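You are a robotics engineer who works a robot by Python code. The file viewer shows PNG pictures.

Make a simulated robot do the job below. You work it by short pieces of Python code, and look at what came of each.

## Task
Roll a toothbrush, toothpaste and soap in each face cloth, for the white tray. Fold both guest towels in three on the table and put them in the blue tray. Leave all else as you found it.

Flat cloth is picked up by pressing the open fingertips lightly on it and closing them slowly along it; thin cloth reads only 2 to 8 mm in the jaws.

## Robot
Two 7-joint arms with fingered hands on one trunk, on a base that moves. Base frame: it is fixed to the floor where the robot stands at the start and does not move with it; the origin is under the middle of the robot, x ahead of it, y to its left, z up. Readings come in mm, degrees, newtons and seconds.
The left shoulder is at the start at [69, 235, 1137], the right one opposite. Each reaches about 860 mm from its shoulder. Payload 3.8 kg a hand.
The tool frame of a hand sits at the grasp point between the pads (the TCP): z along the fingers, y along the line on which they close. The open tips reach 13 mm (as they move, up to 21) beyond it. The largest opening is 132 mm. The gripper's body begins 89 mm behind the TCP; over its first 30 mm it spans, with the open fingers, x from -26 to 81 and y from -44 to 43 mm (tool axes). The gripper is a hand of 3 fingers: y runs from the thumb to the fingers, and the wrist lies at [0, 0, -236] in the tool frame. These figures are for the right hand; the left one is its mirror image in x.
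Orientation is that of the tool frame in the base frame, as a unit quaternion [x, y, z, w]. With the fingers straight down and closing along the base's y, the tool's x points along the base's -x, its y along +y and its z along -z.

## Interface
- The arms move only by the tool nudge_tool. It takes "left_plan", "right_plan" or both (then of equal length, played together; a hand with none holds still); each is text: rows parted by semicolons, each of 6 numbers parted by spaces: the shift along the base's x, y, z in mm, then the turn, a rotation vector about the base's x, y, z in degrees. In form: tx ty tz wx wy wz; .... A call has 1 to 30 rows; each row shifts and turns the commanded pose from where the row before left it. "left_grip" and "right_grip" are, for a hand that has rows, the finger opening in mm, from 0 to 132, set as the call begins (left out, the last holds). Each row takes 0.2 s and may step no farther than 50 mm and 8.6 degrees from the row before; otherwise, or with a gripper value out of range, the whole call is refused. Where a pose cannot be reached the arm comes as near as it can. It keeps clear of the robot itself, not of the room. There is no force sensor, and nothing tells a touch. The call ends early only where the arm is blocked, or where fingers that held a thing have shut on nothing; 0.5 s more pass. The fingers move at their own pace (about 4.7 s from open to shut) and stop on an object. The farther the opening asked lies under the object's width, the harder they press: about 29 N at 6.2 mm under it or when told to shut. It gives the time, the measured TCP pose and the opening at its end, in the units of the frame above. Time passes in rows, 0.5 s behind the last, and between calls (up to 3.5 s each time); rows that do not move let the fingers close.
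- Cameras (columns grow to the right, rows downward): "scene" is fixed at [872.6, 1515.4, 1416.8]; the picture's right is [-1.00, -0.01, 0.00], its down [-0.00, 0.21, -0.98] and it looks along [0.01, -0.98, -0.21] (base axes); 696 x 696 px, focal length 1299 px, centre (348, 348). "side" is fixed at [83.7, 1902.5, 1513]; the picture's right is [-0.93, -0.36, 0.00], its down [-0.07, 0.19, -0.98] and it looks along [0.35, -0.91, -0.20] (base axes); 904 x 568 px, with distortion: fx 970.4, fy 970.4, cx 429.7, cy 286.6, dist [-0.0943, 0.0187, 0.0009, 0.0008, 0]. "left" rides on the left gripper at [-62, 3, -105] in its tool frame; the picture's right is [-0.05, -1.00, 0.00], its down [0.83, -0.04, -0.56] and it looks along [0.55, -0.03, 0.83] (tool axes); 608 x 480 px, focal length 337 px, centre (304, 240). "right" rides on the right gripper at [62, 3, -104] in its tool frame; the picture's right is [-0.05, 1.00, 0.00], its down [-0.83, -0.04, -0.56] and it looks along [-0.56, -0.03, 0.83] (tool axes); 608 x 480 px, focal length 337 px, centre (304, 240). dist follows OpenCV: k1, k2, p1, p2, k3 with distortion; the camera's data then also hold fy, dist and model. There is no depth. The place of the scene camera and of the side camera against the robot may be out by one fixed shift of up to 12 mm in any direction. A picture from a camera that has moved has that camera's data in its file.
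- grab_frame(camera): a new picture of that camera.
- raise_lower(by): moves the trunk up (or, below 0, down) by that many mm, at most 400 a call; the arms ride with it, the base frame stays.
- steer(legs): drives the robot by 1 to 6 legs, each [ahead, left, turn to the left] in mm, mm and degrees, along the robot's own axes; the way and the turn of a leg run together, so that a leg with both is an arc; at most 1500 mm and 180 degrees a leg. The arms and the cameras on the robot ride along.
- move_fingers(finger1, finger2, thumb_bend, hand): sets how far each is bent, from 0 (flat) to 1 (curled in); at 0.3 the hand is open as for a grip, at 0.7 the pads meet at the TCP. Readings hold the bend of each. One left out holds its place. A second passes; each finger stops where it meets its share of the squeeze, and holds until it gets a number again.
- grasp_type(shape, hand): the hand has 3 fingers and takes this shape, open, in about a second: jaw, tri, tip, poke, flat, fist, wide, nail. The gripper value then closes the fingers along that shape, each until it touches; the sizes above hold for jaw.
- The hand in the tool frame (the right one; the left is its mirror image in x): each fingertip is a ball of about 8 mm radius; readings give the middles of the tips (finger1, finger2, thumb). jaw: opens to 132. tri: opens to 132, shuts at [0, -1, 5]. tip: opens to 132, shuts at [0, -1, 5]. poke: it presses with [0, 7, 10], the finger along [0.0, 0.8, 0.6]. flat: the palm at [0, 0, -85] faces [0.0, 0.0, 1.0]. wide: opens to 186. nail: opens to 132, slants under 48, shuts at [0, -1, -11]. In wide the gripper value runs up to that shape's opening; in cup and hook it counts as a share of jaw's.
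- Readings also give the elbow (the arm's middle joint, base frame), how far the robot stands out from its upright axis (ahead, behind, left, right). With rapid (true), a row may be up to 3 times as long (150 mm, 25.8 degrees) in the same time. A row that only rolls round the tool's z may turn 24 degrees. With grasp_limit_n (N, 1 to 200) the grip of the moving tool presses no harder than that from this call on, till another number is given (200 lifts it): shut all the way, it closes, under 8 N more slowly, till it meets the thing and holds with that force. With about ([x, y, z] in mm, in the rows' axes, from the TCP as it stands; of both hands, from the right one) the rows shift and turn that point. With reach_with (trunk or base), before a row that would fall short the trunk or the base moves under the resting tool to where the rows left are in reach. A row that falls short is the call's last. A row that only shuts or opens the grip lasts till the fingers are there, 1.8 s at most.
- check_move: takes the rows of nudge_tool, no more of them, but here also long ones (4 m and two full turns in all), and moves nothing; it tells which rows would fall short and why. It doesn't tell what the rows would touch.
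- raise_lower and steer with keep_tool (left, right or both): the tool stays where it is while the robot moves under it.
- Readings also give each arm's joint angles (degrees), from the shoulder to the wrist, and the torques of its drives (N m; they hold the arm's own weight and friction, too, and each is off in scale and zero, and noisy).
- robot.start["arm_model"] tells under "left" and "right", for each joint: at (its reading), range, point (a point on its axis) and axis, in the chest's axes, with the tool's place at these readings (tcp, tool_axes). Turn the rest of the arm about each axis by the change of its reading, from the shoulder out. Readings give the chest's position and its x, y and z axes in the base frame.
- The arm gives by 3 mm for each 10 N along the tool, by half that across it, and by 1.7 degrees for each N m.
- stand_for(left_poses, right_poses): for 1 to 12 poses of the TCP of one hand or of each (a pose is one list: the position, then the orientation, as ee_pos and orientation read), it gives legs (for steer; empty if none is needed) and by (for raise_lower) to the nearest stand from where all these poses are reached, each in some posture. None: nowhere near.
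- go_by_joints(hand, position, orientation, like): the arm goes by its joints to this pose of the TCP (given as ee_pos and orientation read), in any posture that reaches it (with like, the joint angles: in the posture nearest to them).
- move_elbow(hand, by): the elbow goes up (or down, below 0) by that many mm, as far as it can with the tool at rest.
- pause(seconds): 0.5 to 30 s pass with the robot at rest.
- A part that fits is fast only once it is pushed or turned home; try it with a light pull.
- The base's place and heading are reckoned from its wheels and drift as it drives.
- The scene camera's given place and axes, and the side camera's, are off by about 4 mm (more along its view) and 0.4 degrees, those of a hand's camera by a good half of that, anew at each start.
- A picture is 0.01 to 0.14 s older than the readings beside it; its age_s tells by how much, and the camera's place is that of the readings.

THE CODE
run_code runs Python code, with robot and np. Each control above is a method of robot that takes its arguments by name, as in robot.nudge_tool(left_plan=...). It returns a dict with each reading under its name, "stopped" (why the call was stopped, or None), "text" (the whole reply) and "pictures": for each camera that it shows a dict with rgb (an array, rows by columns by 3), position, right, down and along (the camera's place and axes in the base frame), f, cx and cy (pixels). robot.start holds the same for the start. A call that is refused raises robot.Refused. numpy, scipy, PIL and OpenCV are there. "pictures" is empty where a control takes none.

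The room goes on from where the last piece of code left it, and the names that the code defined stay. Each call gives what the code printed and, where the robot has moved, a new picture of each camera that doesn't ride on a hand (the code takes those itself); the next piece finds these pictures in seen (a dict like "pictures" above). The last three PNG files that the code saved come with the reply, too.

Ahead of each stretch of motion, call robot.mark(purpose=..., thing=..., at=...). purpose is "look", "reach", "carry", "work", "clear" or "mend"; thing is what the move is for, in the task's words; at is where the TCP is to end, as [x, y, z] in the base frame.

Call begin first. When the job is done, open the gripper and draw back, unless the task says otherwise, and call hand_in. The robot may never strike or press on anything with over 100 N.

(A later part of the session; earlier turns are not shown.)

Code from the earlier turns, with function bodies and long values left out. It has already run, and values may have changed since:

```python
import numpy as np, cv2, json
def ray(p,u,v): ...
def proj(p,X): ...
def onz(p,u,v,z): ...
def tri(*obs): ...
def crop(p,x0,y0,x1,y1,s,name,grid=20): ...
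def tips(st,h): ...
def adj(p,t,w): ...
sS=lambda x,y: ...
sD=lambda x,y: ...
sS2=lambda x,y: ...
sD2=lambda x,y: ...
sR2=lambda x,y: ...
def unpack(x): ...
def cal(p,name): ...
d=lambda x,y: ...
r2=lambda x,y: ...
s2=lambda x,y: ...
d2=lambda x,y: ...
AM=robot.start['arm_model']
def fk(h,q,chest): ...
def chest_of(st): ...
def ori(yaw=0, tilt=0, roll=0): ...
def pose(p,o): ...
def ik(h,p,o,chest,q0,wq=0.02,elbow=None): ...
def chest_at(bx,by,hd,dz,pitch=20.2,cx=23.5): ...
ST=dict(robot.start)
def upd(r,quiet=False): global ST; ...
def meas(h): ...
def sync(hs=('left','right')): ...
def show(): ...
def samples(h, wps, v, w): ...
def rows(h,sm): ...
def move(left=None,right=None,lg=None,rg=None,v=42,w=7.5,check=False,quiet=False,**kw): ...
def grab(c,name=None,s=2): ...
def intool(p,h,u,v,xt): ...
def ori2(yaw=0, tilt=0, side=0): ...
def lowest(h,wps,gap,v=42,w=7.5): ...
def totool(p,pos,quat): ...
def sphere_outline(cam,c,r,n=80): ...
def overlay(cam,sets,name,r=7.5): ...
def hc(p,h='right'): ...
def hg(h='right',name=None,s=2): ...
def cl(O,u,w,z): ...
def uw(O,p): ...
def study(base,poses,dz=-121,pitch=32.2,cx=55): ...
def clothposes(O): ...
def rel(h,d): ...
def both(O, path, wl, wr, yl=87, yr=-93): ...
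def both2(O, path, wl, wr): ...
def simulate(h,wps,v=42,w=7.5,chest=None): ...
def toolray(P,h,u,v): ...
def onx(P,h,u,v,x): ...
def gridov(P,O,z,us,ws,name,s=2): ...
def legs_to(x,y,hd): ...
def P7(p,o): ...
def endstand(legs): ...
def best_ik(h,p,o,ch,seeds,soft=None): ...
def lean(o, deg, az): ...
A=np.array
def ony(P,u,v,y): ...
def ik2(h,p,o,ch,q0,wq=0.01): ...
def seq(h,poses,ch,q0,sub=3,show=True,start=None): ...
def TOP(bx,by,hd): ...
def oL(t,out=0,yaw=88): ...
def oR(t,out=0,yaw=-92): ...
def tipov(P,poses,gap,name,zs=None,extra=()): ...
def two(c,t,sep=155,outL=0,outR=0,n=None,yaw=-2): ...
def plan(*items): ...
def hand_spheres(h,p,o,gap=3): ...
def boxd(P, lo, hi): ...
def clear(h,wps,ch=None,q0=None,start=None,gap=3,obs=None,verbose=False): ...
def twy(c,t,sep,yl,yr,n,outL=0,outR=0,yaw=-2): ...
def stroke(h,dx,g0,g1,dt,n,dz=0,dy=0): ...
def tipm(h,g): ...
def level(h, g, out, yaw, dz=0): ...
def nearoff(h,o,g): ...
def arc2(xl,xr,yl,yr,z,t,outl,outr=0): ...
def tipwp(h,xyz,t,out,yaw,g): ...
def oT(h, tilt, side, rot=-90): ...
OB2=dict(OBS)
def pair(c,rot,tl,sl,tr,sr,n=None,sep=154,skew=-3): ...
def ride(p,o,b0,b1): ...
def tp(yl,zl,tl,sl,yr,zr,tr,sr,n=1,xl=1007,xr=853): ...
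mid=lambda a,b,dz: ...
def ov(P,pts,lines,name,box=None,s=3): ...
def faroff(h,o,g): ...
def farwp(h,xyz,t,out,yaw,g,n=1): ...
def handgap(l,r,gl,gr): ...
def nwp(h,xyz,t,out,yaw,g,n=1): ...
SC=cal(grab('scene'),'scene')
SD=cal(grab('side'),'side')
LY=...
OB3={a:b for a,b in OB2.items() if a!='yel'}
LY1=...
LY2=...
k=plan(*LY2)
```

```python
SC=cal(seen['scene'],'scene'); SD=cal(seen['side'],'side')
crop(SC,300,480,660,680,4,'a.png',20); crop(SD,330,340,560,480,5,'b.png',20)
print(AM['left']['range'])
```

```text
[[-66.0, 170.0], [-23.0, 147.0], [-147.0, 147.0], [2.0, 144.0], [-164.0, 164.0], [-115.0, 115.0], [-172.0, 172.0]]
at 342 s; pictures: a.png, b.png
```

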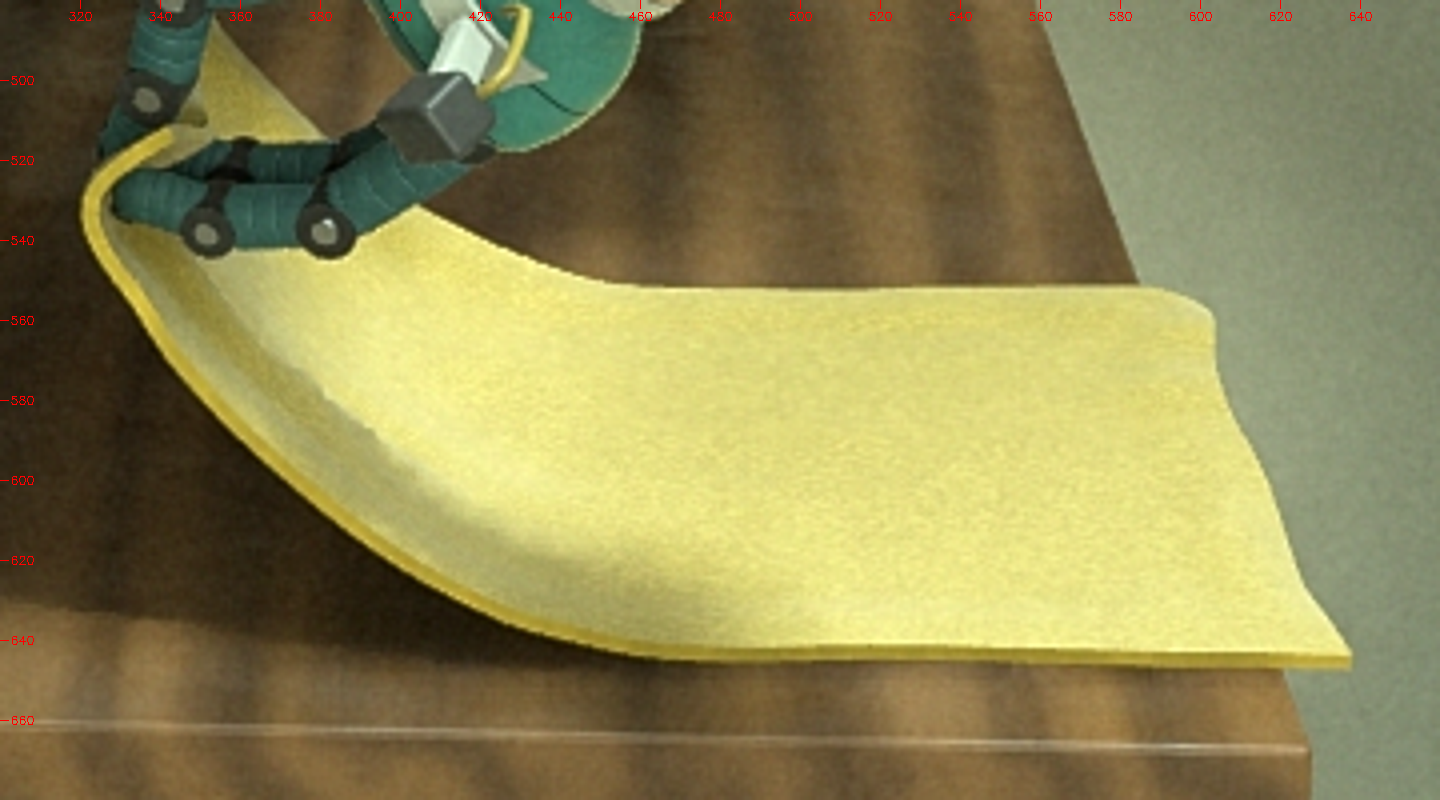

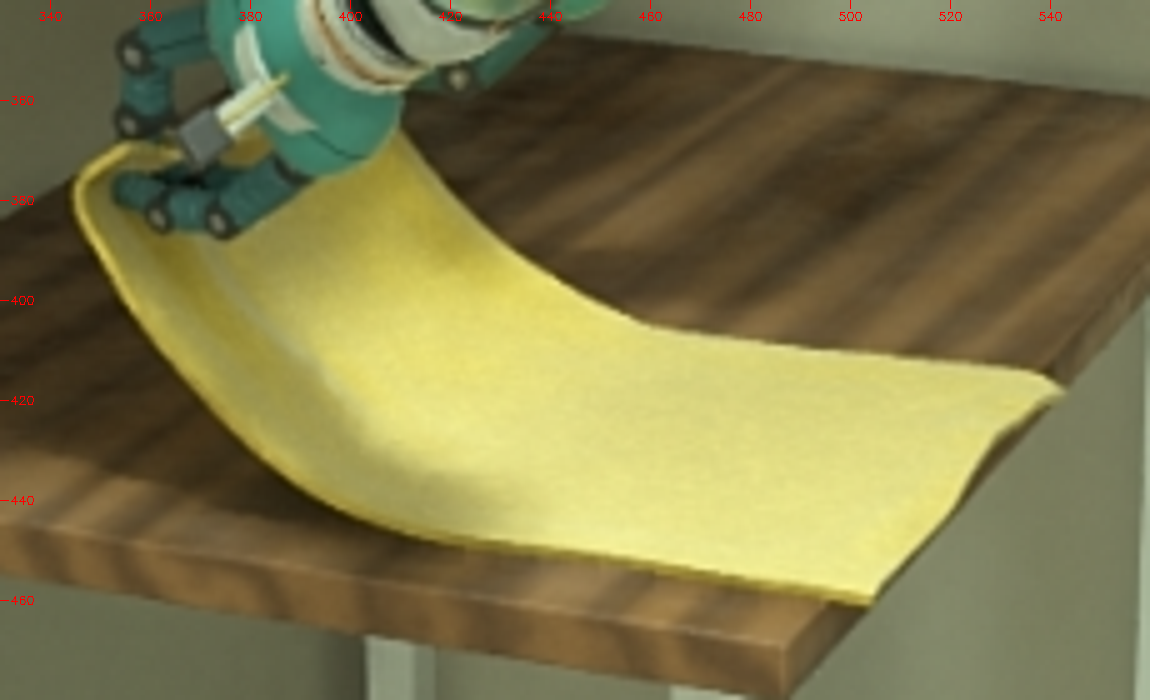

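```python
pr=[(637.5,645),(560,643.5),(480,643.5),(455,641),(430,633),(400,617),(370,594),(345,570),(328,545),(322.5,532),(326,522),(342,512.5)]
print('near-left',np.round(onz(SC,637.5,643.5,805),1),np.round(onz(SD,504,459,805),1),'at 480',np.round(onz(SC,480,642,805),1))
print('near-right',np.round(onz(SC,602,557,802),1),np.round(onz(SC,585,551.5,805),1),np.round(onz(SC,470,552,805),1))
ys=np.linspace(213,192,len(pr))
W=A([ony(SC,u,v,y) for (u,v),y in zip(pr,[213,211,208,207,206,205,203,201,198,196,194,192])]); print(np.round(W)); print('len',np.linalg.norm(np.diff(W,axis=0),axis=1).sum())
for uv in [(626,628),(617,600),(605,572)]: print('near edge',np.round(onz(SC,*uv,804),1))
```

```text
near-left [583.7 217.9 805. ] [580.7 218.3 805. ] at 480 [753.3 216.3 805. ]
near-right [575.6 -44.3 802. ] [595.5 -55.5 805. ] [743.4 -51.9 805. ]
[[582. 213. 801.]
 [666. 211. 801.]
 [752. 208. 799.]
 [780. 207. 802.]
 [807. 206. 810.]
 [840. 205. 828.]
 [872. 203. 854.]
 [900. 201. 881.]
 [918. 198. 908.]
 [924. 196. 922.]
 [920. 194. 933.]
 [903. 192. 943.]]
len 423.4988635944133
near edge [587.9 175.9 804. ]
near edge [583.2  98.  804. ]
near edge [581.8  11.4 804. ]
at 342 s; pictures: none, as the robot has not moved
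```

```python
F1=[two((920,68,925),51,199,17,2,1),two((936,67,921),50,199,16,2,1),two((925,67,908),49,199,15,2,1),two((900,68,892),48,199,13,2,2),two((872,69,872),46,199,10,2,2),two((842,70,853),43,199,7,2,2),two((816,71,839),40,199,4,2,2),two((797,72,832),38,199,3,2,2)]
k=plan(*F1); clear('left',k['left'],obs=OB3); clear('right',k['right'],obs=OB3)
for g in (0,14,24):
  print(g,[round(min(c[2]-r_ for c,r_ in hand_spheres(h,k[h][-1][0],k[h][-1][1],g)),1) for h in ('left','right')])
r=move(**k,check=True)
```

```text
l [923. 167. 925.] step 20/2.3 e 0.0 m 12 [  79.   49.  -82.   97. -152.   44.   87.] el [ 610.  494. 1150.] {'shelf': 29}
  l [939. 166. 921.] step 17/1.4 e 0.0 m 16 [  80.   47.  -82.   92. -148.   43.   84.] el [ 616.  482. 1149.] {'shelf': 18}
  l [928. 166. 908.] step 17/1.4 e 0.0 m 15 [  79.   46.  -82.   94. -149.   45.   84.] el [ 614.  482. 1141.] {'shelf': 31}
  l [903. 167. 892.] step 15/1.1 e 0.0 m 12 [  77.   46.  -82.   98. -152.   51.   88.] el [ 611.  485. 1132.] {'shelf': 43}
  l [875. 168. 872.] step 17/1.8 e 0.0 m 10 [  81.   46.  -91.  102. -154.   55.   97.] el [ 618.  476. 1148.] {}
  l [845. 169. 853.] step 18/2.2 e 0.0 m 12 [  87.   44. -101.  105. -152.   57.  106.] el [ 628.  457. 1172.] {'table': 33}
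  l [819. 170. 839.] step 15/2.2 e 0.0 m 16 [  91.   41. -105.  108. -148.   60.  111.] el [ 634.  441. 1182.] {'table': 19}
  l [800. 171. 832.] step 10/1.1 e 0.0 m 17 [  91.   41. -106.  110. -147.   62.  112.] el [ 635.  438. 1182.] {'table': 13}
  r [917. -31. 925.] step 20/1.0 e 0.0 m 43 [  96.   48. -104.  100.   31.  -55.  105.] el [ 610. -262. 1223.] {'shelf': 30}
  r [933. -32. 921.] step 17/1.0 e 0.0 m 43 [  96.   47. -104.   95.   34.  -52.  102.] el [ 614. -255. 1221.] {'shelf': 16}
  r [922. -32. 908.] step 17/1.0 e 0.0 m 43 [  95.   47. -104.   97.   33.  -53.  103.] el [ 613. -257. 1216.] {'shelf': 29}
  r [897. -31. 892.] step 15/0.5 e 0.0 m 42 [  94.   47. -105.  101.   31.  -55.  106.] el [ 611. -262. 1209.] {'shelf': 42}
  r [869. -30. 872.] step 17/1.0 e 0.0 m 39 [  92.   48. -105.  105.   29.  -58.  108.] el [ 609. -267. 1200.] {}
  r [839. -29. 853.] step 18/1.5 e 0.0 m 35 [  91.   48. -106.  109.   30.  -60.  110.] el [ 608. -270. 1193.] {'table': 34}
  r [813. -28. 839.] step 15/1.5 e 0.0 m 33 [  90.   48. -107.  111.   31.  -61.  111.] el [ 607. -272. 1189.] {'table': 20}
  r [794. -27. 832.] step 10/1.0 e 0.0 m 30 [  89.   48. -107.  114.   31.  -62.  111.] el [ 606. -274. 1187.] {'table': 13}
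0 [np.float64(814.6), np.float64(815.1)]
14 [np.float64(810.3), np.float64(810.8)]
24 [np.float64(807.2), np.float64(807.8)]
13 rows: every row is in reach
left fingertips at the last pose, as now bent (base frame): [[803.0, 183.0, 827.0], [801.0, 160.0, 828.0], [809.0, 171.0, 835.0]]
right fingertips at the last pose, as now bent (base frame): [[806.0, -16.0, 832.0], [808.0, -40.0, 840.0], [793.0, -28.0, 826.0]]
at 342 s; pictures: scene, side
```

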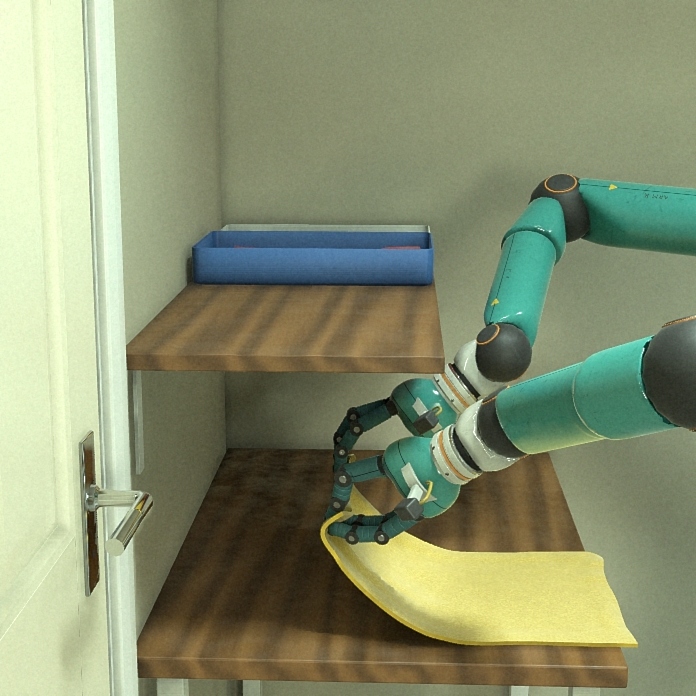

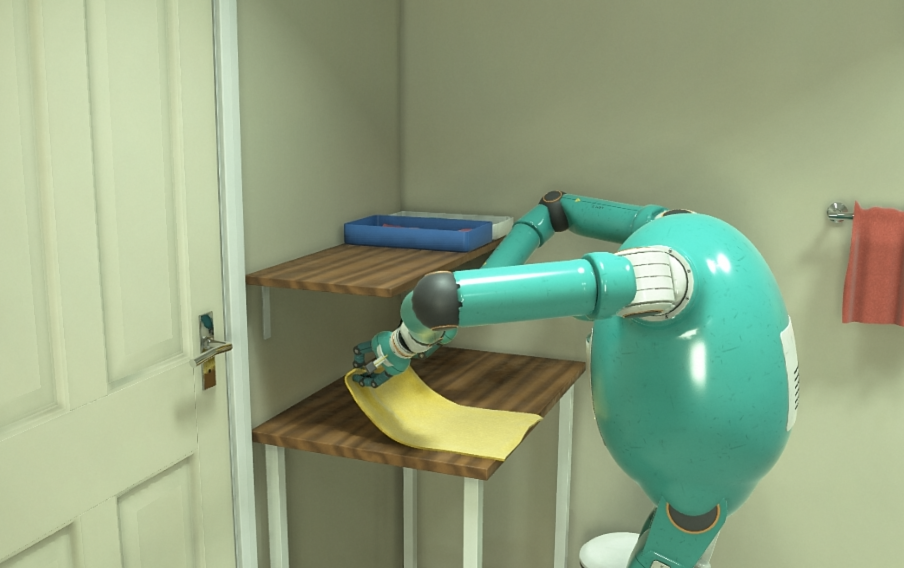

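```python
F1=[two((920,73,924),53,199,17,2,1),two((936,77,919),53,199,16,2,1),two((925,79,907),51,199,15,2,1),two((900,80,892),49,199,13,2,2),two((872,80,872),46,200,10,2,2),two((842,81,853),43,200,7,2,2)]
k=plan(*F1); clear('left',k['left'],obs=OB3); clear('right',k['right'],obs=OB3)
robot.mark(purpose='work',thing='yellow guest towel, first fold',at=[800,181,832])
r=move(**k)
PL=hg('left','L.png'); PR=hg('right','R.png')
SC=cal(grab('scene'),'scene'); crop(SC,300,480,660,680,4,'a.png',20)
```

```text
l [923. 172. 924.] step 21/2.2 e 0.0 m 9 [  72.   48.  -73.   98. -155.   46.   81.] el [ 598.  502. 1117.] {'shelf': 38}
  l [939. 176. 919.] step 17/1.0 e 0.0 m 10 [  69.   46.  -69.   94. -154.   46.   75.] el [ 597.  495. 1101.] {'shelf': 32}
  l [928. 178. 907.] step 16/2.3 e 0.0 m 11 [  69.   46.  -70.   95. -153.   48.   76.] el [ 596.  496. 1098.] {'shelf': 40}
  l [903. 179. 892.] step 15/1.4 e 0.0 m 10 [  70.   47.  -75.  100. -154.   52.   82.] el [ 597.  499. 1106.] {}
  l [875. 180. 872.] step 17/2.2 e 0.0 m 10 [  77.   47.  -86.  103. -154.   55.   92.] el [ 608.  490. 1133.] {}
  l [845. 181. 853.] step 18/2.2 e 0.0 m 12 [  84.   46.  -97.  106. -152.   58.  103.] el [ 621.  473. 1161.] {'table': 33}
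  r [917. -26. 924.] step 21/1.0 e 0.0 m 43 [  95.   47. -104.  100.   28.  -57.  107.] el [ 612. -259. 1217.] {'shelf': 39}
  r [933. -22. 919.] step 17/0.0 e 0.0 m 43 [  95.   45. -104.   96.   29.  -55.  106.] el [ 617. -249. 1212.] {'shelf': 30}
  r [922. -20. 907.] step 16/2.0 e 0.0 m 43 [  94.   45. -104.   97.   30.  -55.  106.] el [ 617. -249. 1209.] {'shelf': 38}
  r [897. -19. 892.] step 15/1.0 e 0.0 m 42 [  93.   46. -105.  101.   30.  -57.  107.] el [ 615. -254. 1205.] {}
  r [869. -20. 872.] step 17/1.5 e 0.0 m 40 [  92.   46. -105.  104.   30.  -59.  109.] el [ 613. -258. 1199.] {}
  r [839. -19. 853.] step 18/1.5 e 0.0 m 36 [  91.   46. -106.  108.   30.  -60.  110.] el [ 612. -262. 1192.] {'table': 34}
t 344.2 stopped None base [297.7, 109.9, -0.9] chest [279.2, 108.4, 1181.2]
left [844.3 181.1 852.6] err [-1.2  0.2 -0.4] [-0.1 -0.1  0.1] gap 0.0 q [81.8, 46.3, -93.9, 106.9, -152.7, 59.4, 100.8] elb [618.0, 478.0, 1149.9]
right [837.3 -19.1 852.6] err [-1.2 -0.2 -0.4] [-0.2 -0.2  0. ] gap 0.0 q [90.8, 46.3, -105.7, 108.3, 29.7, -61.0, 110.4] elb [612.1, -262.0, 1191.1]
at 345 s; pictures: scene, side, L.png, R.png, a.png
```

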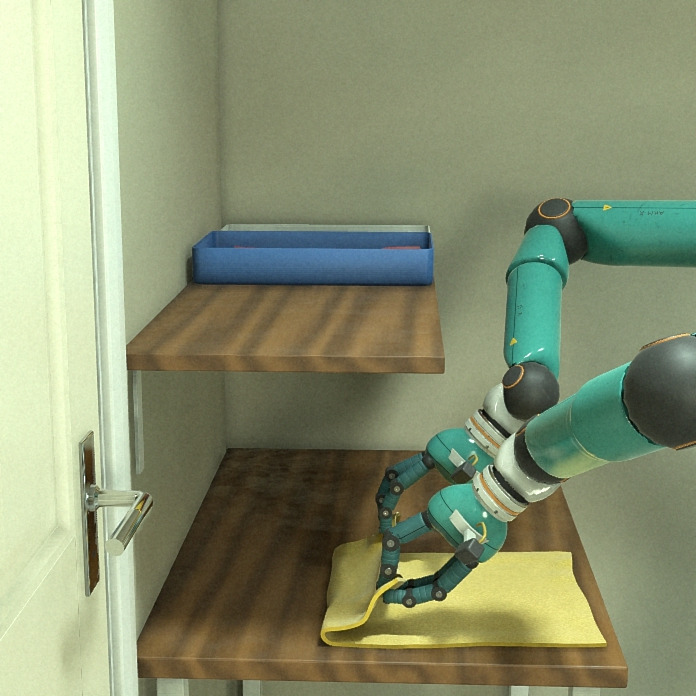

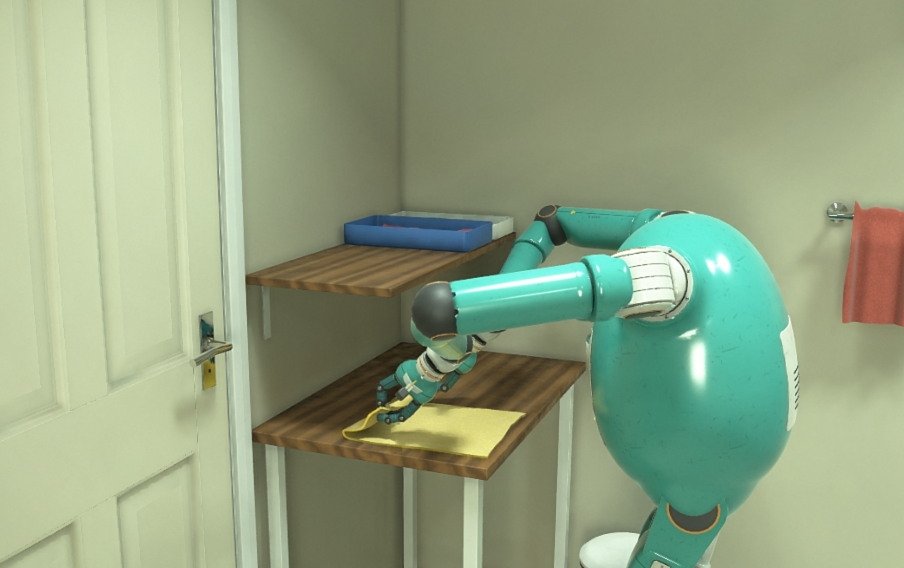

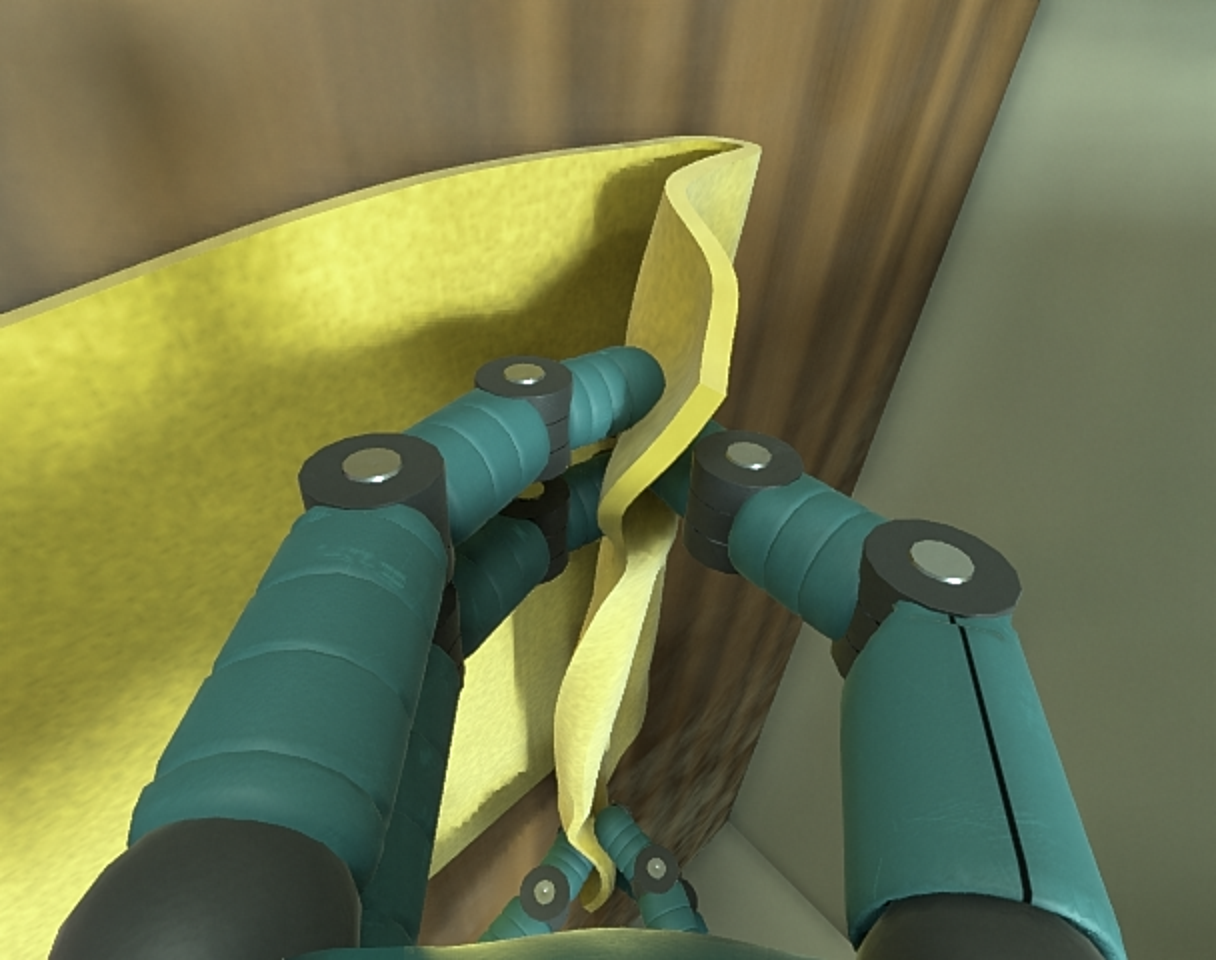

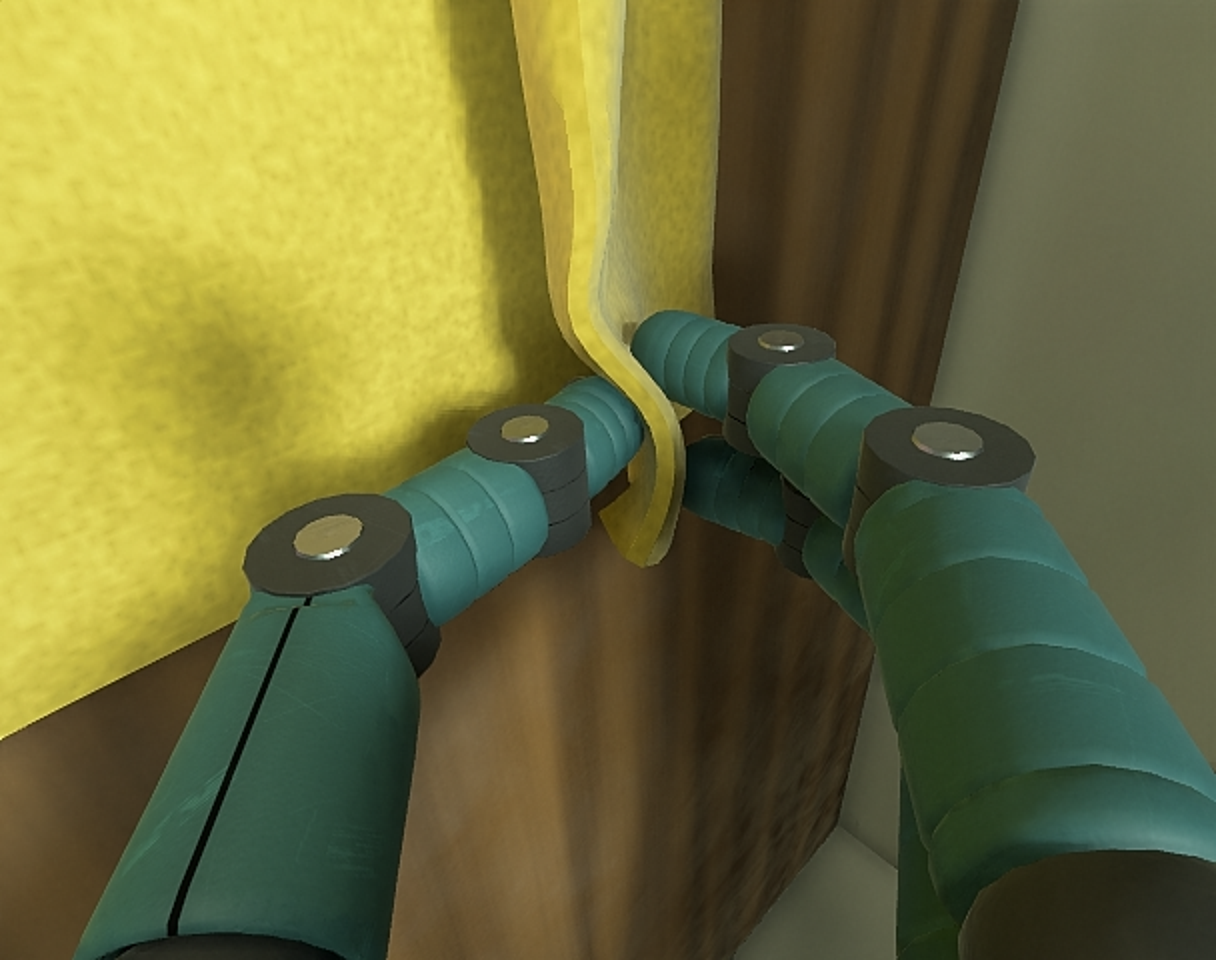

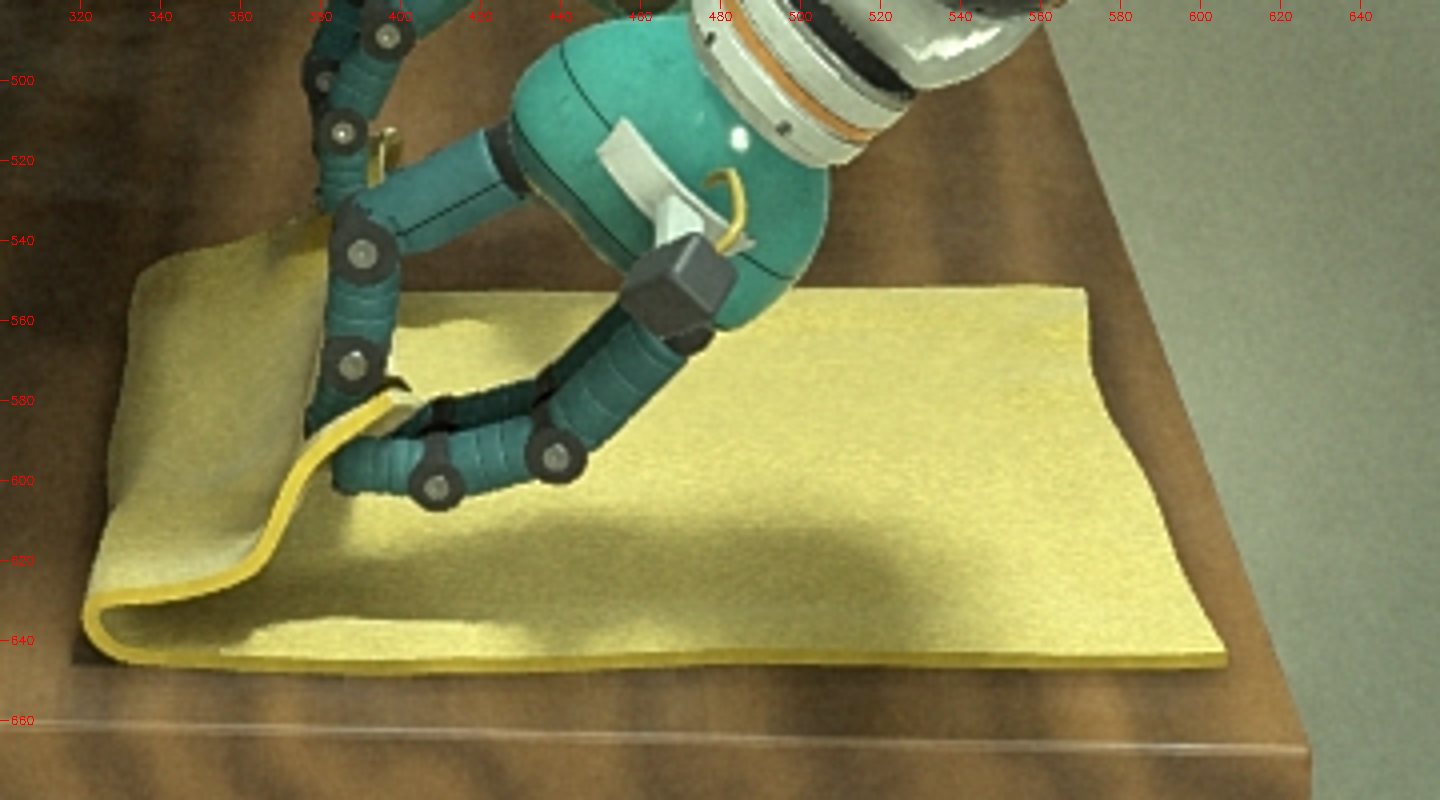

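```python
for n_,uv,z in [('NL',(606,642.5),805),('n',(596,620),805),('n',(587,600),805),('n',(573,570),805),('NR',(571,552),805),('L',(400,645),805),('L',(480,642),805),('R',(420,553),805),('apexL',(321,635),812),('apexM',(327,595),812),('apexR',(333,551),812)]:
    print(n_,np.round(onz(SC,*uv,z),1))
print('flap corner L',tri((SC,399,578.5),(PL,357,195)))
print('flap bend L',tri((SC,363,622),(PL,336,93)))
print('apex L',tri((SC,321.5,633),(PL,379,73)))
print('flap corner R',tri((PR,324,282),(PL,296,454)))
print('R edge under',np.round(onz(PR,60,340,805)),np.round(onz(PR,2,369,805)),'L edge',np.round(onz(PL,2,162,805)),np.round(onz(PL,200,94,805)))
```

```text
NL [617.2 215.8 805. ]
n [617.9 157.1 805. ]
n [618.7 100.8 805. ]
n [620.7   7.9 805. ]
NR [613.8 -53.5 805. ]
L [840.1 224.9 805. ]
L [753.3 216.3 805. ]
R [807.8 -47.5 805. ]
apexL [925.5 216.1 812. ]
apexM [922.3 106.5 812. ]
apexR [919. -35. 812.]
flap corner L (array([841.3, 209. , 874.6]), [array([-0.,  0.]), array([0.1, 0.1])])
flap bend L (array([880.2, 217.2, 828.2]), [array([-0.2, -0.3]), array([-0.8, -0.4])])
apex L (array([925.5, 214.3, 814.6]), [array([-0.5, -1. ]), array([-2. , -1.1])])
flap corner R (array([834.2, -43.3, 861.3]), [array([-1.1,  0.1]), array([0.5, 0. ])])
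R edge under [753. -52. 805.] [736. -51. 805.] L edge [771. 215. 805.] [833. 220. 805.]
at 345 s; pictures: none, as the robot has not moved
```

```python
print('belly',[np.round(ony(SD,u,v,150)) for u,v in [(590,330),(589,370),(597,410),(612,445),(635,480)]])
E1=[(A([818,181,839.]),oL(40,4),2),(A([800,181,832.]),oL(38,3),2)]; E2=[(A([813,-19,839.]),oR(40,2),2),(A([797,-19,832.]),oR(38,2),2)]
for t,ol,orr in [(38,10,6),(35,15,12),(35,25,22),(30,20,18),(42,25,22)]:
    g=64
    L=E1+[(A([750,183,842.]),oL(37,5),2),farwp('left',(665,190,850),t,ol,88,g,4),farwp('left',(650,190,810),t,ol,88,g,2),farwp('left',(603,190,810),t,ol,88,g,4)]
    R_=E2+[(A([747,-19,842.]),oR(37,4),2),farwp('right',(665,-20,850),t,orr,-92,g,4),farwp('right',(650,-20,810),t,orr,-92,g,2),farwp('right',(598,-20,810),t,orr,-92,g,4)]
    print(t,ol,orr); clear('left',L[-3:],gap=g,obs=OB3,start=L[-4][:2]); clear('right',R_[-3:],gap=g,obs=OB3,start=R_[-4][:2])
    try: r=move(left=L,right=R_,check=True)
    except Exception as e: print(e)
```

```text
belly [array([ 438.,  150., 1057.]), array([437., 150., 980.]), array([419., 150., 902.]), array([388., 150., 836.]), array([342., 150., 773.])]
38 10 6
  l [630. 192. 829.] step 30/1.3 e 7.0 m 0 [ 107.   27. -134.  139. -164.   76.  159.] el [ 648.  345. 1240.] {'table': -8}
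  l [615. 192. 789.] step 21/0.0 e 11.3 m 0 [ 107.   13. -141.  135. -164.   78.  172.] el [ 642.  272. 1216.] {'table': -5}
  l [568. 192. 789.] step 12/0.0 e 9.2 m 0 [ 101.   10. -139.  139. -164.   89.  172.] el [ 641.  268. 1177.] {'table': 0}
  r [630. -19. 831.] step 29/0.6 e 0.0 m 3 [ 100.   37. -131.  141.   16.  -79.  149.] el [ 631. -206. 1217.] {'table': -7}
  r [615. -19. 791.] step 21/0.0 e 0.0 m 7 [  92.   34. -132.  137.   11.  -83.  150.] el [ 631. -203. 1168.] {'table': -8}
  r [563. -19. 791.] step 13/0.0 e 0.0 m 1 [  87.   29. -133.  143.    8.  -95.  153.] el [ 629. -187. 1129.] {'table': 1}
16 rows: left hand would fall short: row 10, 11, 12 (row 10: joint 5 at its end (1 is at the shoulder); short by 21.0 mm and 2.0 degrees; another posture of the arm reaches the last pose; with reach_with the robot looks for a place from which the rows are in reach)
left fingertips at the last pose, as now bent (base frame): [[571.0, 203.0, 782.0], [568.0, 180.0, 786.0], [577.0, 191.0, 791.0]]
right fingertips at the last pose, as now bent (base frame): [[575.0, -7.0, 792.0], [577.0, -32.0, 799.0], [562.0, -19.0, 784.0]]
35 15 12
  l [629. 192. 830.] step 30/2.5 e 7.2 m 0 [  45.   52.  -71.  141. -164.   80.   89.] el [ 507.  558. 1022.] {'table': -8}
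  l [614. 192. 790.] step 21/0.0 e 21.4 m 0 [  33.   50.  -62.  137. -164.   76.   79.] el [463. 561. 984.] {'table': -4}
  l [567. 192. 790.] step 12/0.0 e 35.8 m 0 [  27.   50.  -59.  143. -164.   80.   75.] el [434. 566. 971.] {'table': 0}
  r [629. -20. 834.] step 30/2.1 e 0.0 m 2 [ 100.   45. -131.  142.    9.  -70.  146.] el [ 617. -249. 1227.] {'table': -2}
  r [614. -20. 794.] step 21/0.0 e 0.0 m 5 [  92.   42. -132.  139.    4.  -73.  146.] el [ 619. -246. 1178.] {'table': -7}
  r [562. -20. 794.] step 13/0.0 e 0.5 m 0 [  94.   29. -141.  144.    2.  -85.  161.] el [ 636. -178. 1168.] {'table': 1}
16 rows: left hand would fall short: row 10, 11, 12, 13, 14, 15, 16 (row 10: joint 5 at its end (1 is at the shoulder); short by 28.0 mm and 2.0 degrees; another posture of the arm reaches the last pose; with reach_with the robot looks for a place from which the rows are in reach)
left fingertips at the last pose, as now bent (base frame): [[571.0, 203.0, 783.0], [566.0, 180.0, 788.0], [576.0, 191.0, 792.0]]
right fingertips at the last pose, as now bent (base frame): [[573.0, -7.0, 796.0], [577.0, -32.0, 800.0], [560.0, -19.0, 787.0]]
35 25 22
  l [630. 193. 830.] step 30/5.0 e 0.0 m 5 [   6.   34.  -32.  139. -159.   73.   43.] el [331. 515. 901.] {'table': -8}
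  l [615. 193. 790.] step 21/0.0 e 0.0 m 2 [  -8.   17.  -23.  135. -162.   71.   20.] el [243. 435. 872.] {'table': -5}
  l [568. 193. 790.] step 12/0.0 e 1.1 m 0 [ -24.   -3.  -16.  140. -164.   75.   -5.] el [157. 323. 890.] {'table': 0}
  r [629. -21. 835.] step 30/4.5 e 0.0 m 2 [  95.   56. -131.  142.   -5.  -58.  142.] el [ 584. -310. 1218.] {'table': 0}
  r [614. -21. 795.] step 21/0.0 e 0.0 m 6 [  87.   53. -131.  138.  -11.  -61.  143.] el [ 588. -306. 1175.] {'table': -7}
  r [562. -21. 795.] step 13/0.0 e 0.3 m 0 [  86.   46. -139.  144.  -16.  -74.  149.] el [ 602. -278. 1155.] {'table': 1}
16 rows: left hand would fall short: row 16 (row 16: the arm would meet the robot's body; short by 8.0 mm and 0.0 degrees; another posture of the arm reaches the last pose; with reach_with the robot looks for a place from which the rows are in reach)
left fingertips at the last pose, as now bent (base frame): [[572.0, 202.0, 781.0], [565.0, 180.0, 790.0], [576.0, 191.0, 792.0]]
right fingertips at the last pose, as now bent (base frame): [[572.0, -7.0, 799.0], [579.0, -32.0, 800.0], [560.0, -19.0, 789.0]]
30 20 18
  l [628. 193. 833.] step 31/4.1 e 0.0 m 3 [  29.   49.  -53.  141. -157.   76.   73.] el [446. 564. 976.] {'table': -4}
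  l [613. 193. 793.] step 21/0.0 e 0.2 m 0 [  14.   41.  -45.  137. -164.   75.   60.] el [374. 541. 925.] {'table': 0}
  l [566. 193. 793.] step 12/0.0 e 12.8 m 0 [   1.   35.  -37.  142. -164.   77.   47.] el [300. 523. 904.] {'table': 1}
  r [628. -20. 838.] step 30/4.0 e 0.0 m 2 [ 100.   54. -131.  142.    7.  -56.  141.] el [ 594. -291. 1241.] {'table': 5}
  r [613. -20. 798.] step 21/0.0 e 0.0 m 5 [  93.   50. -132.  139.    1.  -59.  143.] el [ 601. -284. 1197.] {'table': -3}
  r [561. -20. 798.] step 13/0.0 e 3.5 m 0 [ 100.   32. -147.  144.   -7.  -73.  167.] el [ 635. -189. 1204.] {'table': 1}
16 rows: left hand would fall short: row 13, 15, 16 (row 13: joint 5 at its end (1 is at the shoulder); short by 12.0 mm and 0.0 degrees; another posture of the arm reaches the last pose; with reach_with the robot looks for a place from which the rows are in reach)
left fingertips at the last pose, as now bent (base frame): [[569.0, 203.0, 785.0], [564.0, 180.0, 792.0], [575.0, 192.0, 795.0]]
right fingertips at the last pose, as now bent (base frame): [[571.0, -7.0, 800.0], [577.0, -32.0, 802.0], [558.0, -19.0, 792.0]]
42 25 22
  l [632. 193. 826.] step 30/5.2 e 0.0 m 0 [ -10.    8.  -18.  138. -164.   72.    9.] el [230. 389. 865.] {'table': -8}
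  l [617. 193. 786.] step 21/0.0 e 0.0 m 2 [ -20.   -8.  -12.  133. -162.   68.  -14.] el [182. 300. 882.] {'table': -8}
  l [570. 193. 786.] step 12/0.0 e 0.0 m 3 [ -32.  -11.  -14.  138. -161.   65.  -21.] el [131. 277. 912.] {'table': 0}
  r [632. -21. 831.] step 29/4.6 e 0.0 m 2 [  90.   54. -131.  142.  -13.  -67.  141.] el [ 587. -308. 1189.] {'table': -8}
  r [617. -21. 791.] step 21/0.0 e 0.0 m 7 [  82.   51. -131.  137.  -18.  -69.  142.] el [ 585. -305. 1145.] {'table': -8}
  r [565. -21. 791.] step 13/0.0 e 0.0 m 2 [  75.   49. -132.  142.  -23.  -79.  138.] el [ 573. -310. 1108.] {'table': 1}
16 rows: left hand would fall short: row 8, 9, 10, 11, 12, 13, 14, 15, 16 (row 8: joint 5 at its end (1 is at the shoulder); short by 14.0 mm and 2.0 degrees; another posture of the arm reaches the last pose; with reach_with the robot looks for a place from which the rows are in reach)
left fingertips at the last pose, as now bent (base frame): [[575.0, 202.0, 778.0], [568.0, 180.0, 786.0], [578.0, 191.0, 789.0]]
right fingertips at the last pose, as now bent (base frame): [[573.0, -7.0, 795.0], [580.0, -32.0, 798.0], [563.0, -19.0, 784.0]]
at 345 s; pictures: scene, side
```

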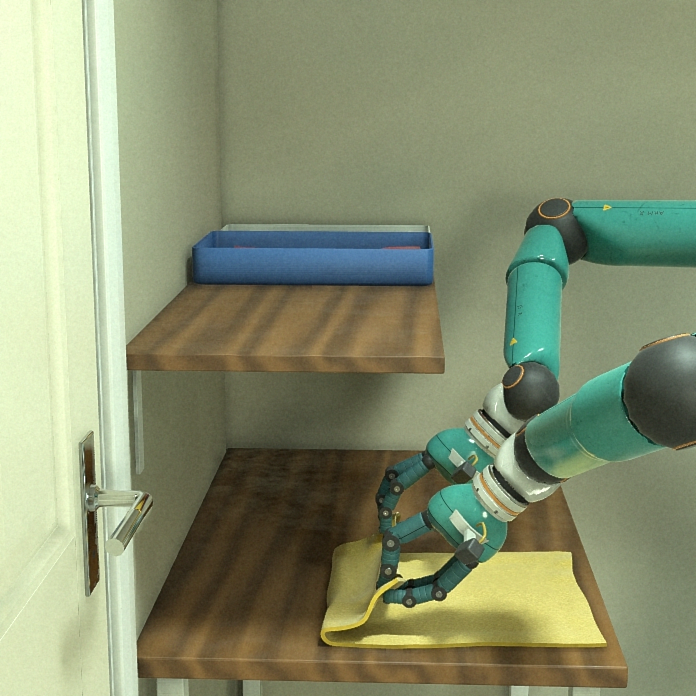

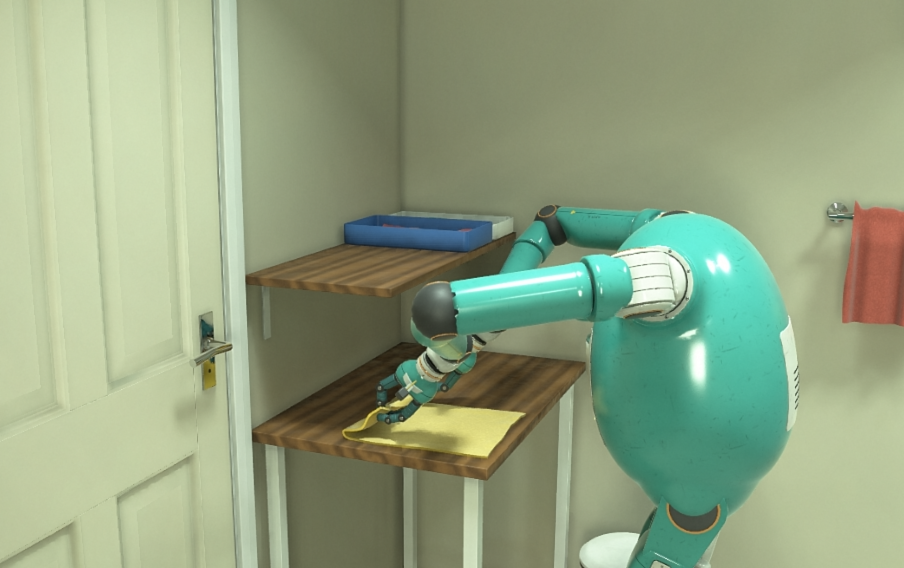

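```python
ch0=chest_of(ST)
def chs(dx,dz=0): return (ch0[0]+[dx,0,dz],ch0[1])
g=66
for dx in (-125,-160):
  for t,ol,orr in [(38,8,2),(42,8,2)]:
    L=[farwp('left',(665,190,850),t,ol,88,g,4),farwp('left',(650,190,810),t,ol,88,g,2),farwp('left',(603,190,810),t,ol,88,g,4),(A([588,190,812.]),oL(t,ol),2),(A([720,188,925.]),oL(25,6),4),(A([828,186,830.]),oL(18,4),4)]
    R_=[farwp('right',(665,-20,850),t,orr,-92,g,4),farwp('right',(650,-20,810),t,orr,-92,g,2),farwp('right',(598,-20,810),t,orr,-92,g,4),(A([583,-20,812.]),oR(t,orr),2),(A([720,-20,925.]),oR(25,2),4),(A([825,-20,830.]),oR(18,2),4)]
    print(dx,t); clear('left',L,ch=chs(dx),gap=g,obs=OB3,start=(A([755+dx,183,845.]),oL(38,5))); clear('right',R_,ch=chs(dx),gap=g,obs=OB3,start=(A([752+dx,-19,845.]),oR(38,2)))
```

```text
-125 38
  l [630. 192. 828.] step 5/0.8 e 0.0 m 8 [  82.   49. -101.  121. -156.   65.  111.] el [ 487.  493. 1154.] {'table': -8}
  l [615. 192. 788.] step 21/0.0 e 0.0 m 1 [  79.   46. -105.  119. -163.   65.  115.] el [ 486.  484. 1128.] {'table': -4}
  l [568. 192. 788.] step 12/0.0 e 4.7 m 0 [  94.   37. -124.  125. -164.   68.  139.] el [ 517.  417. 1186.] {'table': 0}
  l [588. 190. 812.] step 16/0.0 e 0.0 m 2 [  87.   45. -112.  126. -162.   68.  124.] el [ 499.  469. 1164.] {'table': 12}
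  l [720. 188. 925.] step 43/3.3 e 0.0 m 44 [ 104.   49. -102.  100. -107.   51.   80.] el [ 497.  458. 1263.] {'table': 5}
  l [828. 186. 830.] step 36/1.8 e 0.0 m 47 [ 90.  27. -96.  49. -87.  52.  42.] el [ 522.  362. 1156.] {'shelf': 33, 'table': 3}
  r [629. -19. 830.] step 4/0.0 e 0.0 m 23 [  88.   48. -107.  121.   28.  -69.  116.] el [ 482. -273. 1179.] {'table': -8}
  r [614. -19. 790.] step 21/0.0 e 0.0 m 25 [  83.   45. -109.  119.   22.  -69.  119.] el [ 481. -268. 1146.] {'table': -8}
  r [562. -19. 790.] step 13/0.0 e 0.0 m 17 [  81.   44. -110.  127.   18.  -78.  124.] el [ 477. -270. 1132.] {'table': 1}
  r [583. -20. 812.] step 15/0.0 e 0.0 m 17 [  84.   46. -109.  127.   22.  -75.  121.] el [ 479. -274. 1155.] {'table': 13}
  r [720. -20. 925.] step 44/3.2 e 0.0 m 44 [100.  50. -98. 100.  72. -58.  80.] el [ 481. -265. 1250.] {'table': 5}
  r [825. -20. 830.] step 35/1.8 e 0.0 m 48 [ 89.  29. -93.  50.  88. -55.  44.] el [ 510. -172. 1153.] {'shelf': 31, 'table': 4}
-125 42
  l [631. 192. 826.] step 5/1.3 e 0.0 m 1 [  84.   47. -107.  122. -163.   66.  118.] el [ 493.  482. 1160.] {'table': -8}
  l [616. 192. 786.] step 21/0.0 e 8.4 m 0 [  96.   35. -126.  118. -164.   63.  139.] el [ 520.  405. 1194.] {'table': -7}
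  l [569. 192. 786.] step 12/0.0 e 9.6 m 0 [ 111.   13. -145.  124. -164.   67.  172.] el [ 514.  269. 1238.] {'table': 0}
  l [588. 190. 812.] step 16/0.0 e 5.9 m 0 [ 103.   33. -130.  126. -164.   68.  147.] el [ 522.  384. 1224.] {'table': 14}
  l [720. 188. 925.] step 43/4.3 e 0.0 m 36 [ 110.   47. -111.  100. -104.   45.   83.] el [ 496.  442. 1290.] {'table': 2}
  l [828. 186. 830.] step 36/1.8 e 0.0 m 45 [  93.   26. -102.   49.  -81.   49.   42.] el [ 524.  357. 1167.] {'shelf': 33, 'table': 3}
  r [631. -19. 827.] step 5/1.0 e 0.0 m 23 [  86.   47. -108.  121.   22.  -72.  119.] el [ 482. -272. 1167.] {'table': -8}
  r [616. -19. 787.] step 21/0.0 e 0.0 m 25 [  81.   44. -110.  119.   16.  -73.  122.] el [ 480. -266. 1135.] {'table': -8}
  r [564. -19. 787.] step 13/0.0 e 0.0 m 17 [  79.   43. -112.  127.   12.  -82.  125.] el [ 476. -267. 1119.] {'table': 1}
  r [583. -20. 812.] step 16/0.0 e 0.0 m 17 [  82.   45. -110.  127.   16.  -79.  123.] el [ 478. -272. 1144.] {'table': 14}
  r [720. -20. 925.] step 44/4.2 e 0.0 m 44 [100.  50. -98. 100.  71. -59.  80.] el [ 481. -266. 1249.] {'table': 3}
  r [825. -20. 830.] step 35/1.8 e 0.0 m 48 [ 88.  29. -93.  50.  88. -55.  44.] el [ 510. -172. 1152.] {'shelf': 31, 'table': 4}
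-160 38
  l [630. 192. 828.] step 10/0.8 e 0.0 m 11 [  83.   49. -100.  115. -153.   59.  107.] el [ 454.  489. 1158.] {'table': -8}
  l [615. 192. 788.] step 21/0.0 e 0.0 m 5 [  77.   46. -100.  113. -159.   60.  108.] el [ 448.  488. 1121.] {'table': -4}
  l [568. 192. 788.] step 12/0.0 e 0.0 m 0 [  80.   45. -108.  121. -164.   66.  119.] el [ 455.  479. 1134.] {'table': 0}
  l [588. 190. 812.] step 16/0.0 e 0.0 m 5 [  81.   48. -103.  120. -159.   65.  113.] el [ 453.  487. 1145.] {'table': 12}
  l [720. 188. 925.] step 43/3.3 e 0.0 m 52 [  98.   47.  -95.   91. -105.   55.   71.] el [ 468.  455. 1234.] {'table': 5}
  l [828. 186. 830.] step 36/1.8 e 0.0 m 17 [ 87.  13. -85.  19. -86.  57.  22.] el [ 478.  293. 1125.] {'shelf': 33, 'table': 3}
  r [629. -19. 830.] step 10/0.0 e 0.0 m 30 [  89.   47. -107.  114.   31.  -63.  112.] el [ 450. -268. 1183.] {'table': -8}
  r [614. -19. 790.] step 21/0.0 e 0.0 m 32 [  84.   44. -108.  112.   25.  -64.  116.] el [ 449. -263. 1152.] {'table': -8}
  r [562. -19. 790.] step 13/0.0 e 0.0 m 23 [  82.   45. -109.  121.   21.  -72.  120.] el [ 444. -270. 1141.] {'table': 1}
  r [583. -20. 812.] step 15/0.0 e 0.0 m 23 [  86.   47. -108.  121.   25.  -70.  118.] el [ 446. -273. 1163.] {'table': 13}
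  r [720. -20. 925.] step 44/3.2 e 0.0 m 49 [100.  47. -98.  91.  75. -57.  73.] el [ 454. -251. 1243.] {'table': 5}
  r [825. -20. 830.] step 35/1.8 e 0.0 m 20 [ 88.  16. -88.  22.  94. -58.  26.] el [ 473. -105. 1128.] {'shelf': 31, 'table': 4}
-160 42
  l [631. 192. 826.] step 11/1.3 e 0.0 m 4 [  82.   48. -101.  115. -160.   62.  111.] el [ 453.  488. 1149.] {'table': -8}
  l [616. 192. 786.] step 21/0.0 e 3.9 m 0 [  83.   44. -109.  113. -164.   61.  118.] el [ 462.  467. 1142.] {'table': -7}
  l [569. 192. 786.] step 12/0.0 e 9.4 m 0 [ 102.   29. -133.  119. -164.   64.  149.] el [ 489.  366. 1215.] {'table': 0}
  l [588. 190. 812.] step 16/0.0 e 2.2 m 0 [  88.   44. -113.  121. -164.   66.  125.] el [ 468.  460. 1171.] {'table': 14}
  l [720. 188. 925.] step 43/4.3 e 0.0 m 45 [ 103.   46. -102.   91. -102.   50.   72.] el [ 469.  446. 1255.] {'table': 2}
  l [828. 186. 830.] step 36/1.8 e 0.0 m 17 [ 88.  13. -90.  19. -81.  56.  22.] el [ 479.  293. 1127.] {'shelf': 33, 'table': 3}
  r [631. -19. 827.] step 11/1.0 e 0.0 m 29 [  87.   46. -107.  115.   25.  -66.  116.] el [ 449. -267. 1172.] {'table': -8}
  r [616. -19. 787.] step 21/0.0 e 0.0 m 31 [  83.   43. -109.  113.   19.  -67.  119.] el [ 448. -262. 1140.] {'table': -8}
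  r [564. -19. 787.] step 13/0.0 e 0.0 m 23 [  80.   44. -110.  121.   15.  -76.  123.] el [ 443. -268. 1129.] {'table': 1}
  r [583. -20. 812.] step 16/0.0 e 0.0 m 22 [  84.   46. -108.  122.   19.  -73.  120.] el [ 445. -272. 1152.] {'table': 14}
  r [720. -20. 925.] step 44/4.2 e 0.0 m 50 [ 99.  47. -97.  91.  75. -57.  73.] el [ 454. -251. 1241.] {'table': 3}
  r [825. -20. 830.] step 35/1.8 e 0.0 m 20 [ 88.  16. -88.  22.  93. -58.  26.] el [ 473. -105. 1128.] {'shelf': 31, 'table': 4}
at 345 s; pictures: none, as the robot has not moved
```

```python
q0=A([82.,49,-101,121,-156,65,111])
for dx in (-120,-140):
  for t in (28,31,34):
    s=''
    for ol in (-6,0,8,16,24):
        ms=[]
        q=q0
        for w in [farwp('left',(650,190,810),t,ol,88,66),farwp('left',(603,190,810),t,ol,88,66)]:
            q,e,m,el,wr=ik2('left',w[0],w[1],chs(dx),q)
        s+=' | out %d e%.0f m%.0f J4 %.0f J5 %.0f'%(ol,e,m,q[3],q[4])
    print(dx,t,s)
```

```text
-120 28  | out -6 e0 m23 J4 121 J5 -141 | out 0 e0 m19 J4 124 J5 -145 | out 8 e0 m13 J4 126 J5 -151 | out 16 e0 m10 J4 127 J5 -154 | out 24 e0 m12 J4 126 J5 -152
-120 31  | out -6 e0 m19 J4 121 J5 -145 | out 0 e0 m15 J4 124 J5 -149 | out 8 e0 m8 J4 127 J5 -156 | out 16 e0 m6 J4 127 J5 -158 | out 24 e0 m10 J4 126 J5 -154
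-120 34  | out -6 e0 m16 J4 122 J5 -148 | out 0 e0 m12 J4 124 J5 -152 | out 8 e0 m3 J4 127 J5 -161 | out 16 e0 m1 J4 127 J5 -163 | out 24 e0 m8 J4 126 J5 -156
-140 28  | out -6 e0 m25 J4 118 J5 -139 | out 0 e0 m21 J4 120 J5 -143 | out 8 e0 m15 J4 123 J5 -149 | out 16 e0 m12 J4 123 J5 -152 | out 24 e0 m13 J4 122 J5 -151
-140 31  | out -6 e0 m20 J4 118 J5 -144 | out 0 e0 m16 J4 121 J5 -148 | out 8 e0 m10 J4 123 J5 -154 | out 16 e0 m8 J4 124 J5 -156 | out 24 e0 m12 J4 123 J5 -152
-140 34  | out -6 e0 m17 J4 119 J5 -147 | out 0 e0 m13 J4 121 J5 -151 | out 8 e0 m5 J4 124 J5 -159 | out 16 e0 m3 J4 124 J5 -161 | out 24 e0 m9 J4 123 J5 -155
at 345 s; pictures: none, as the robot has not moved
```

```python
E1=[(A([820,181,839.]),oL(40,4,89),2),(A([802,181,832.]),oL(38,2,89),2)]; E2=[(A([816,-19,839.]),oR(40,2,-91),2),(A([799,-19,832.]),oR(38,2,-91),2)]
r=move(left=E1,right=E2)
PL=hg('left','L.png'); PR=hg('right','R.png')
SC=cal(grab('scene'),'scene'); crop(SC,300,480,660,680,4,'a.png',20)
```

```text
t 345.9 stopped None base [297.8, 109.9, -0.9] chest [279.4, 108.6, 1181.2]
left [800.8 181.3 831.5] err [-1.2  0.3 -0.5] [ 0.2 -0.  -0. ] gap 0.0 q [81.6, 43.4, -95.0, 110.5, -148.3, 68.5, 103.6] elb [622.9, 463.9, 1142.0]
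right [797.6 -18.7 831.2] err [-1.4  0.3 -0.8] [ 0.2 -0.1 -0.1] gap 0.0 q [89.1, 46.9, -105.8, 112.7, 31.9, -62.5, 110.0] elb [610.0, -268.1, 1183.1]
at 346 s; pictures: scene, side, L.png, R.png, a.png
```

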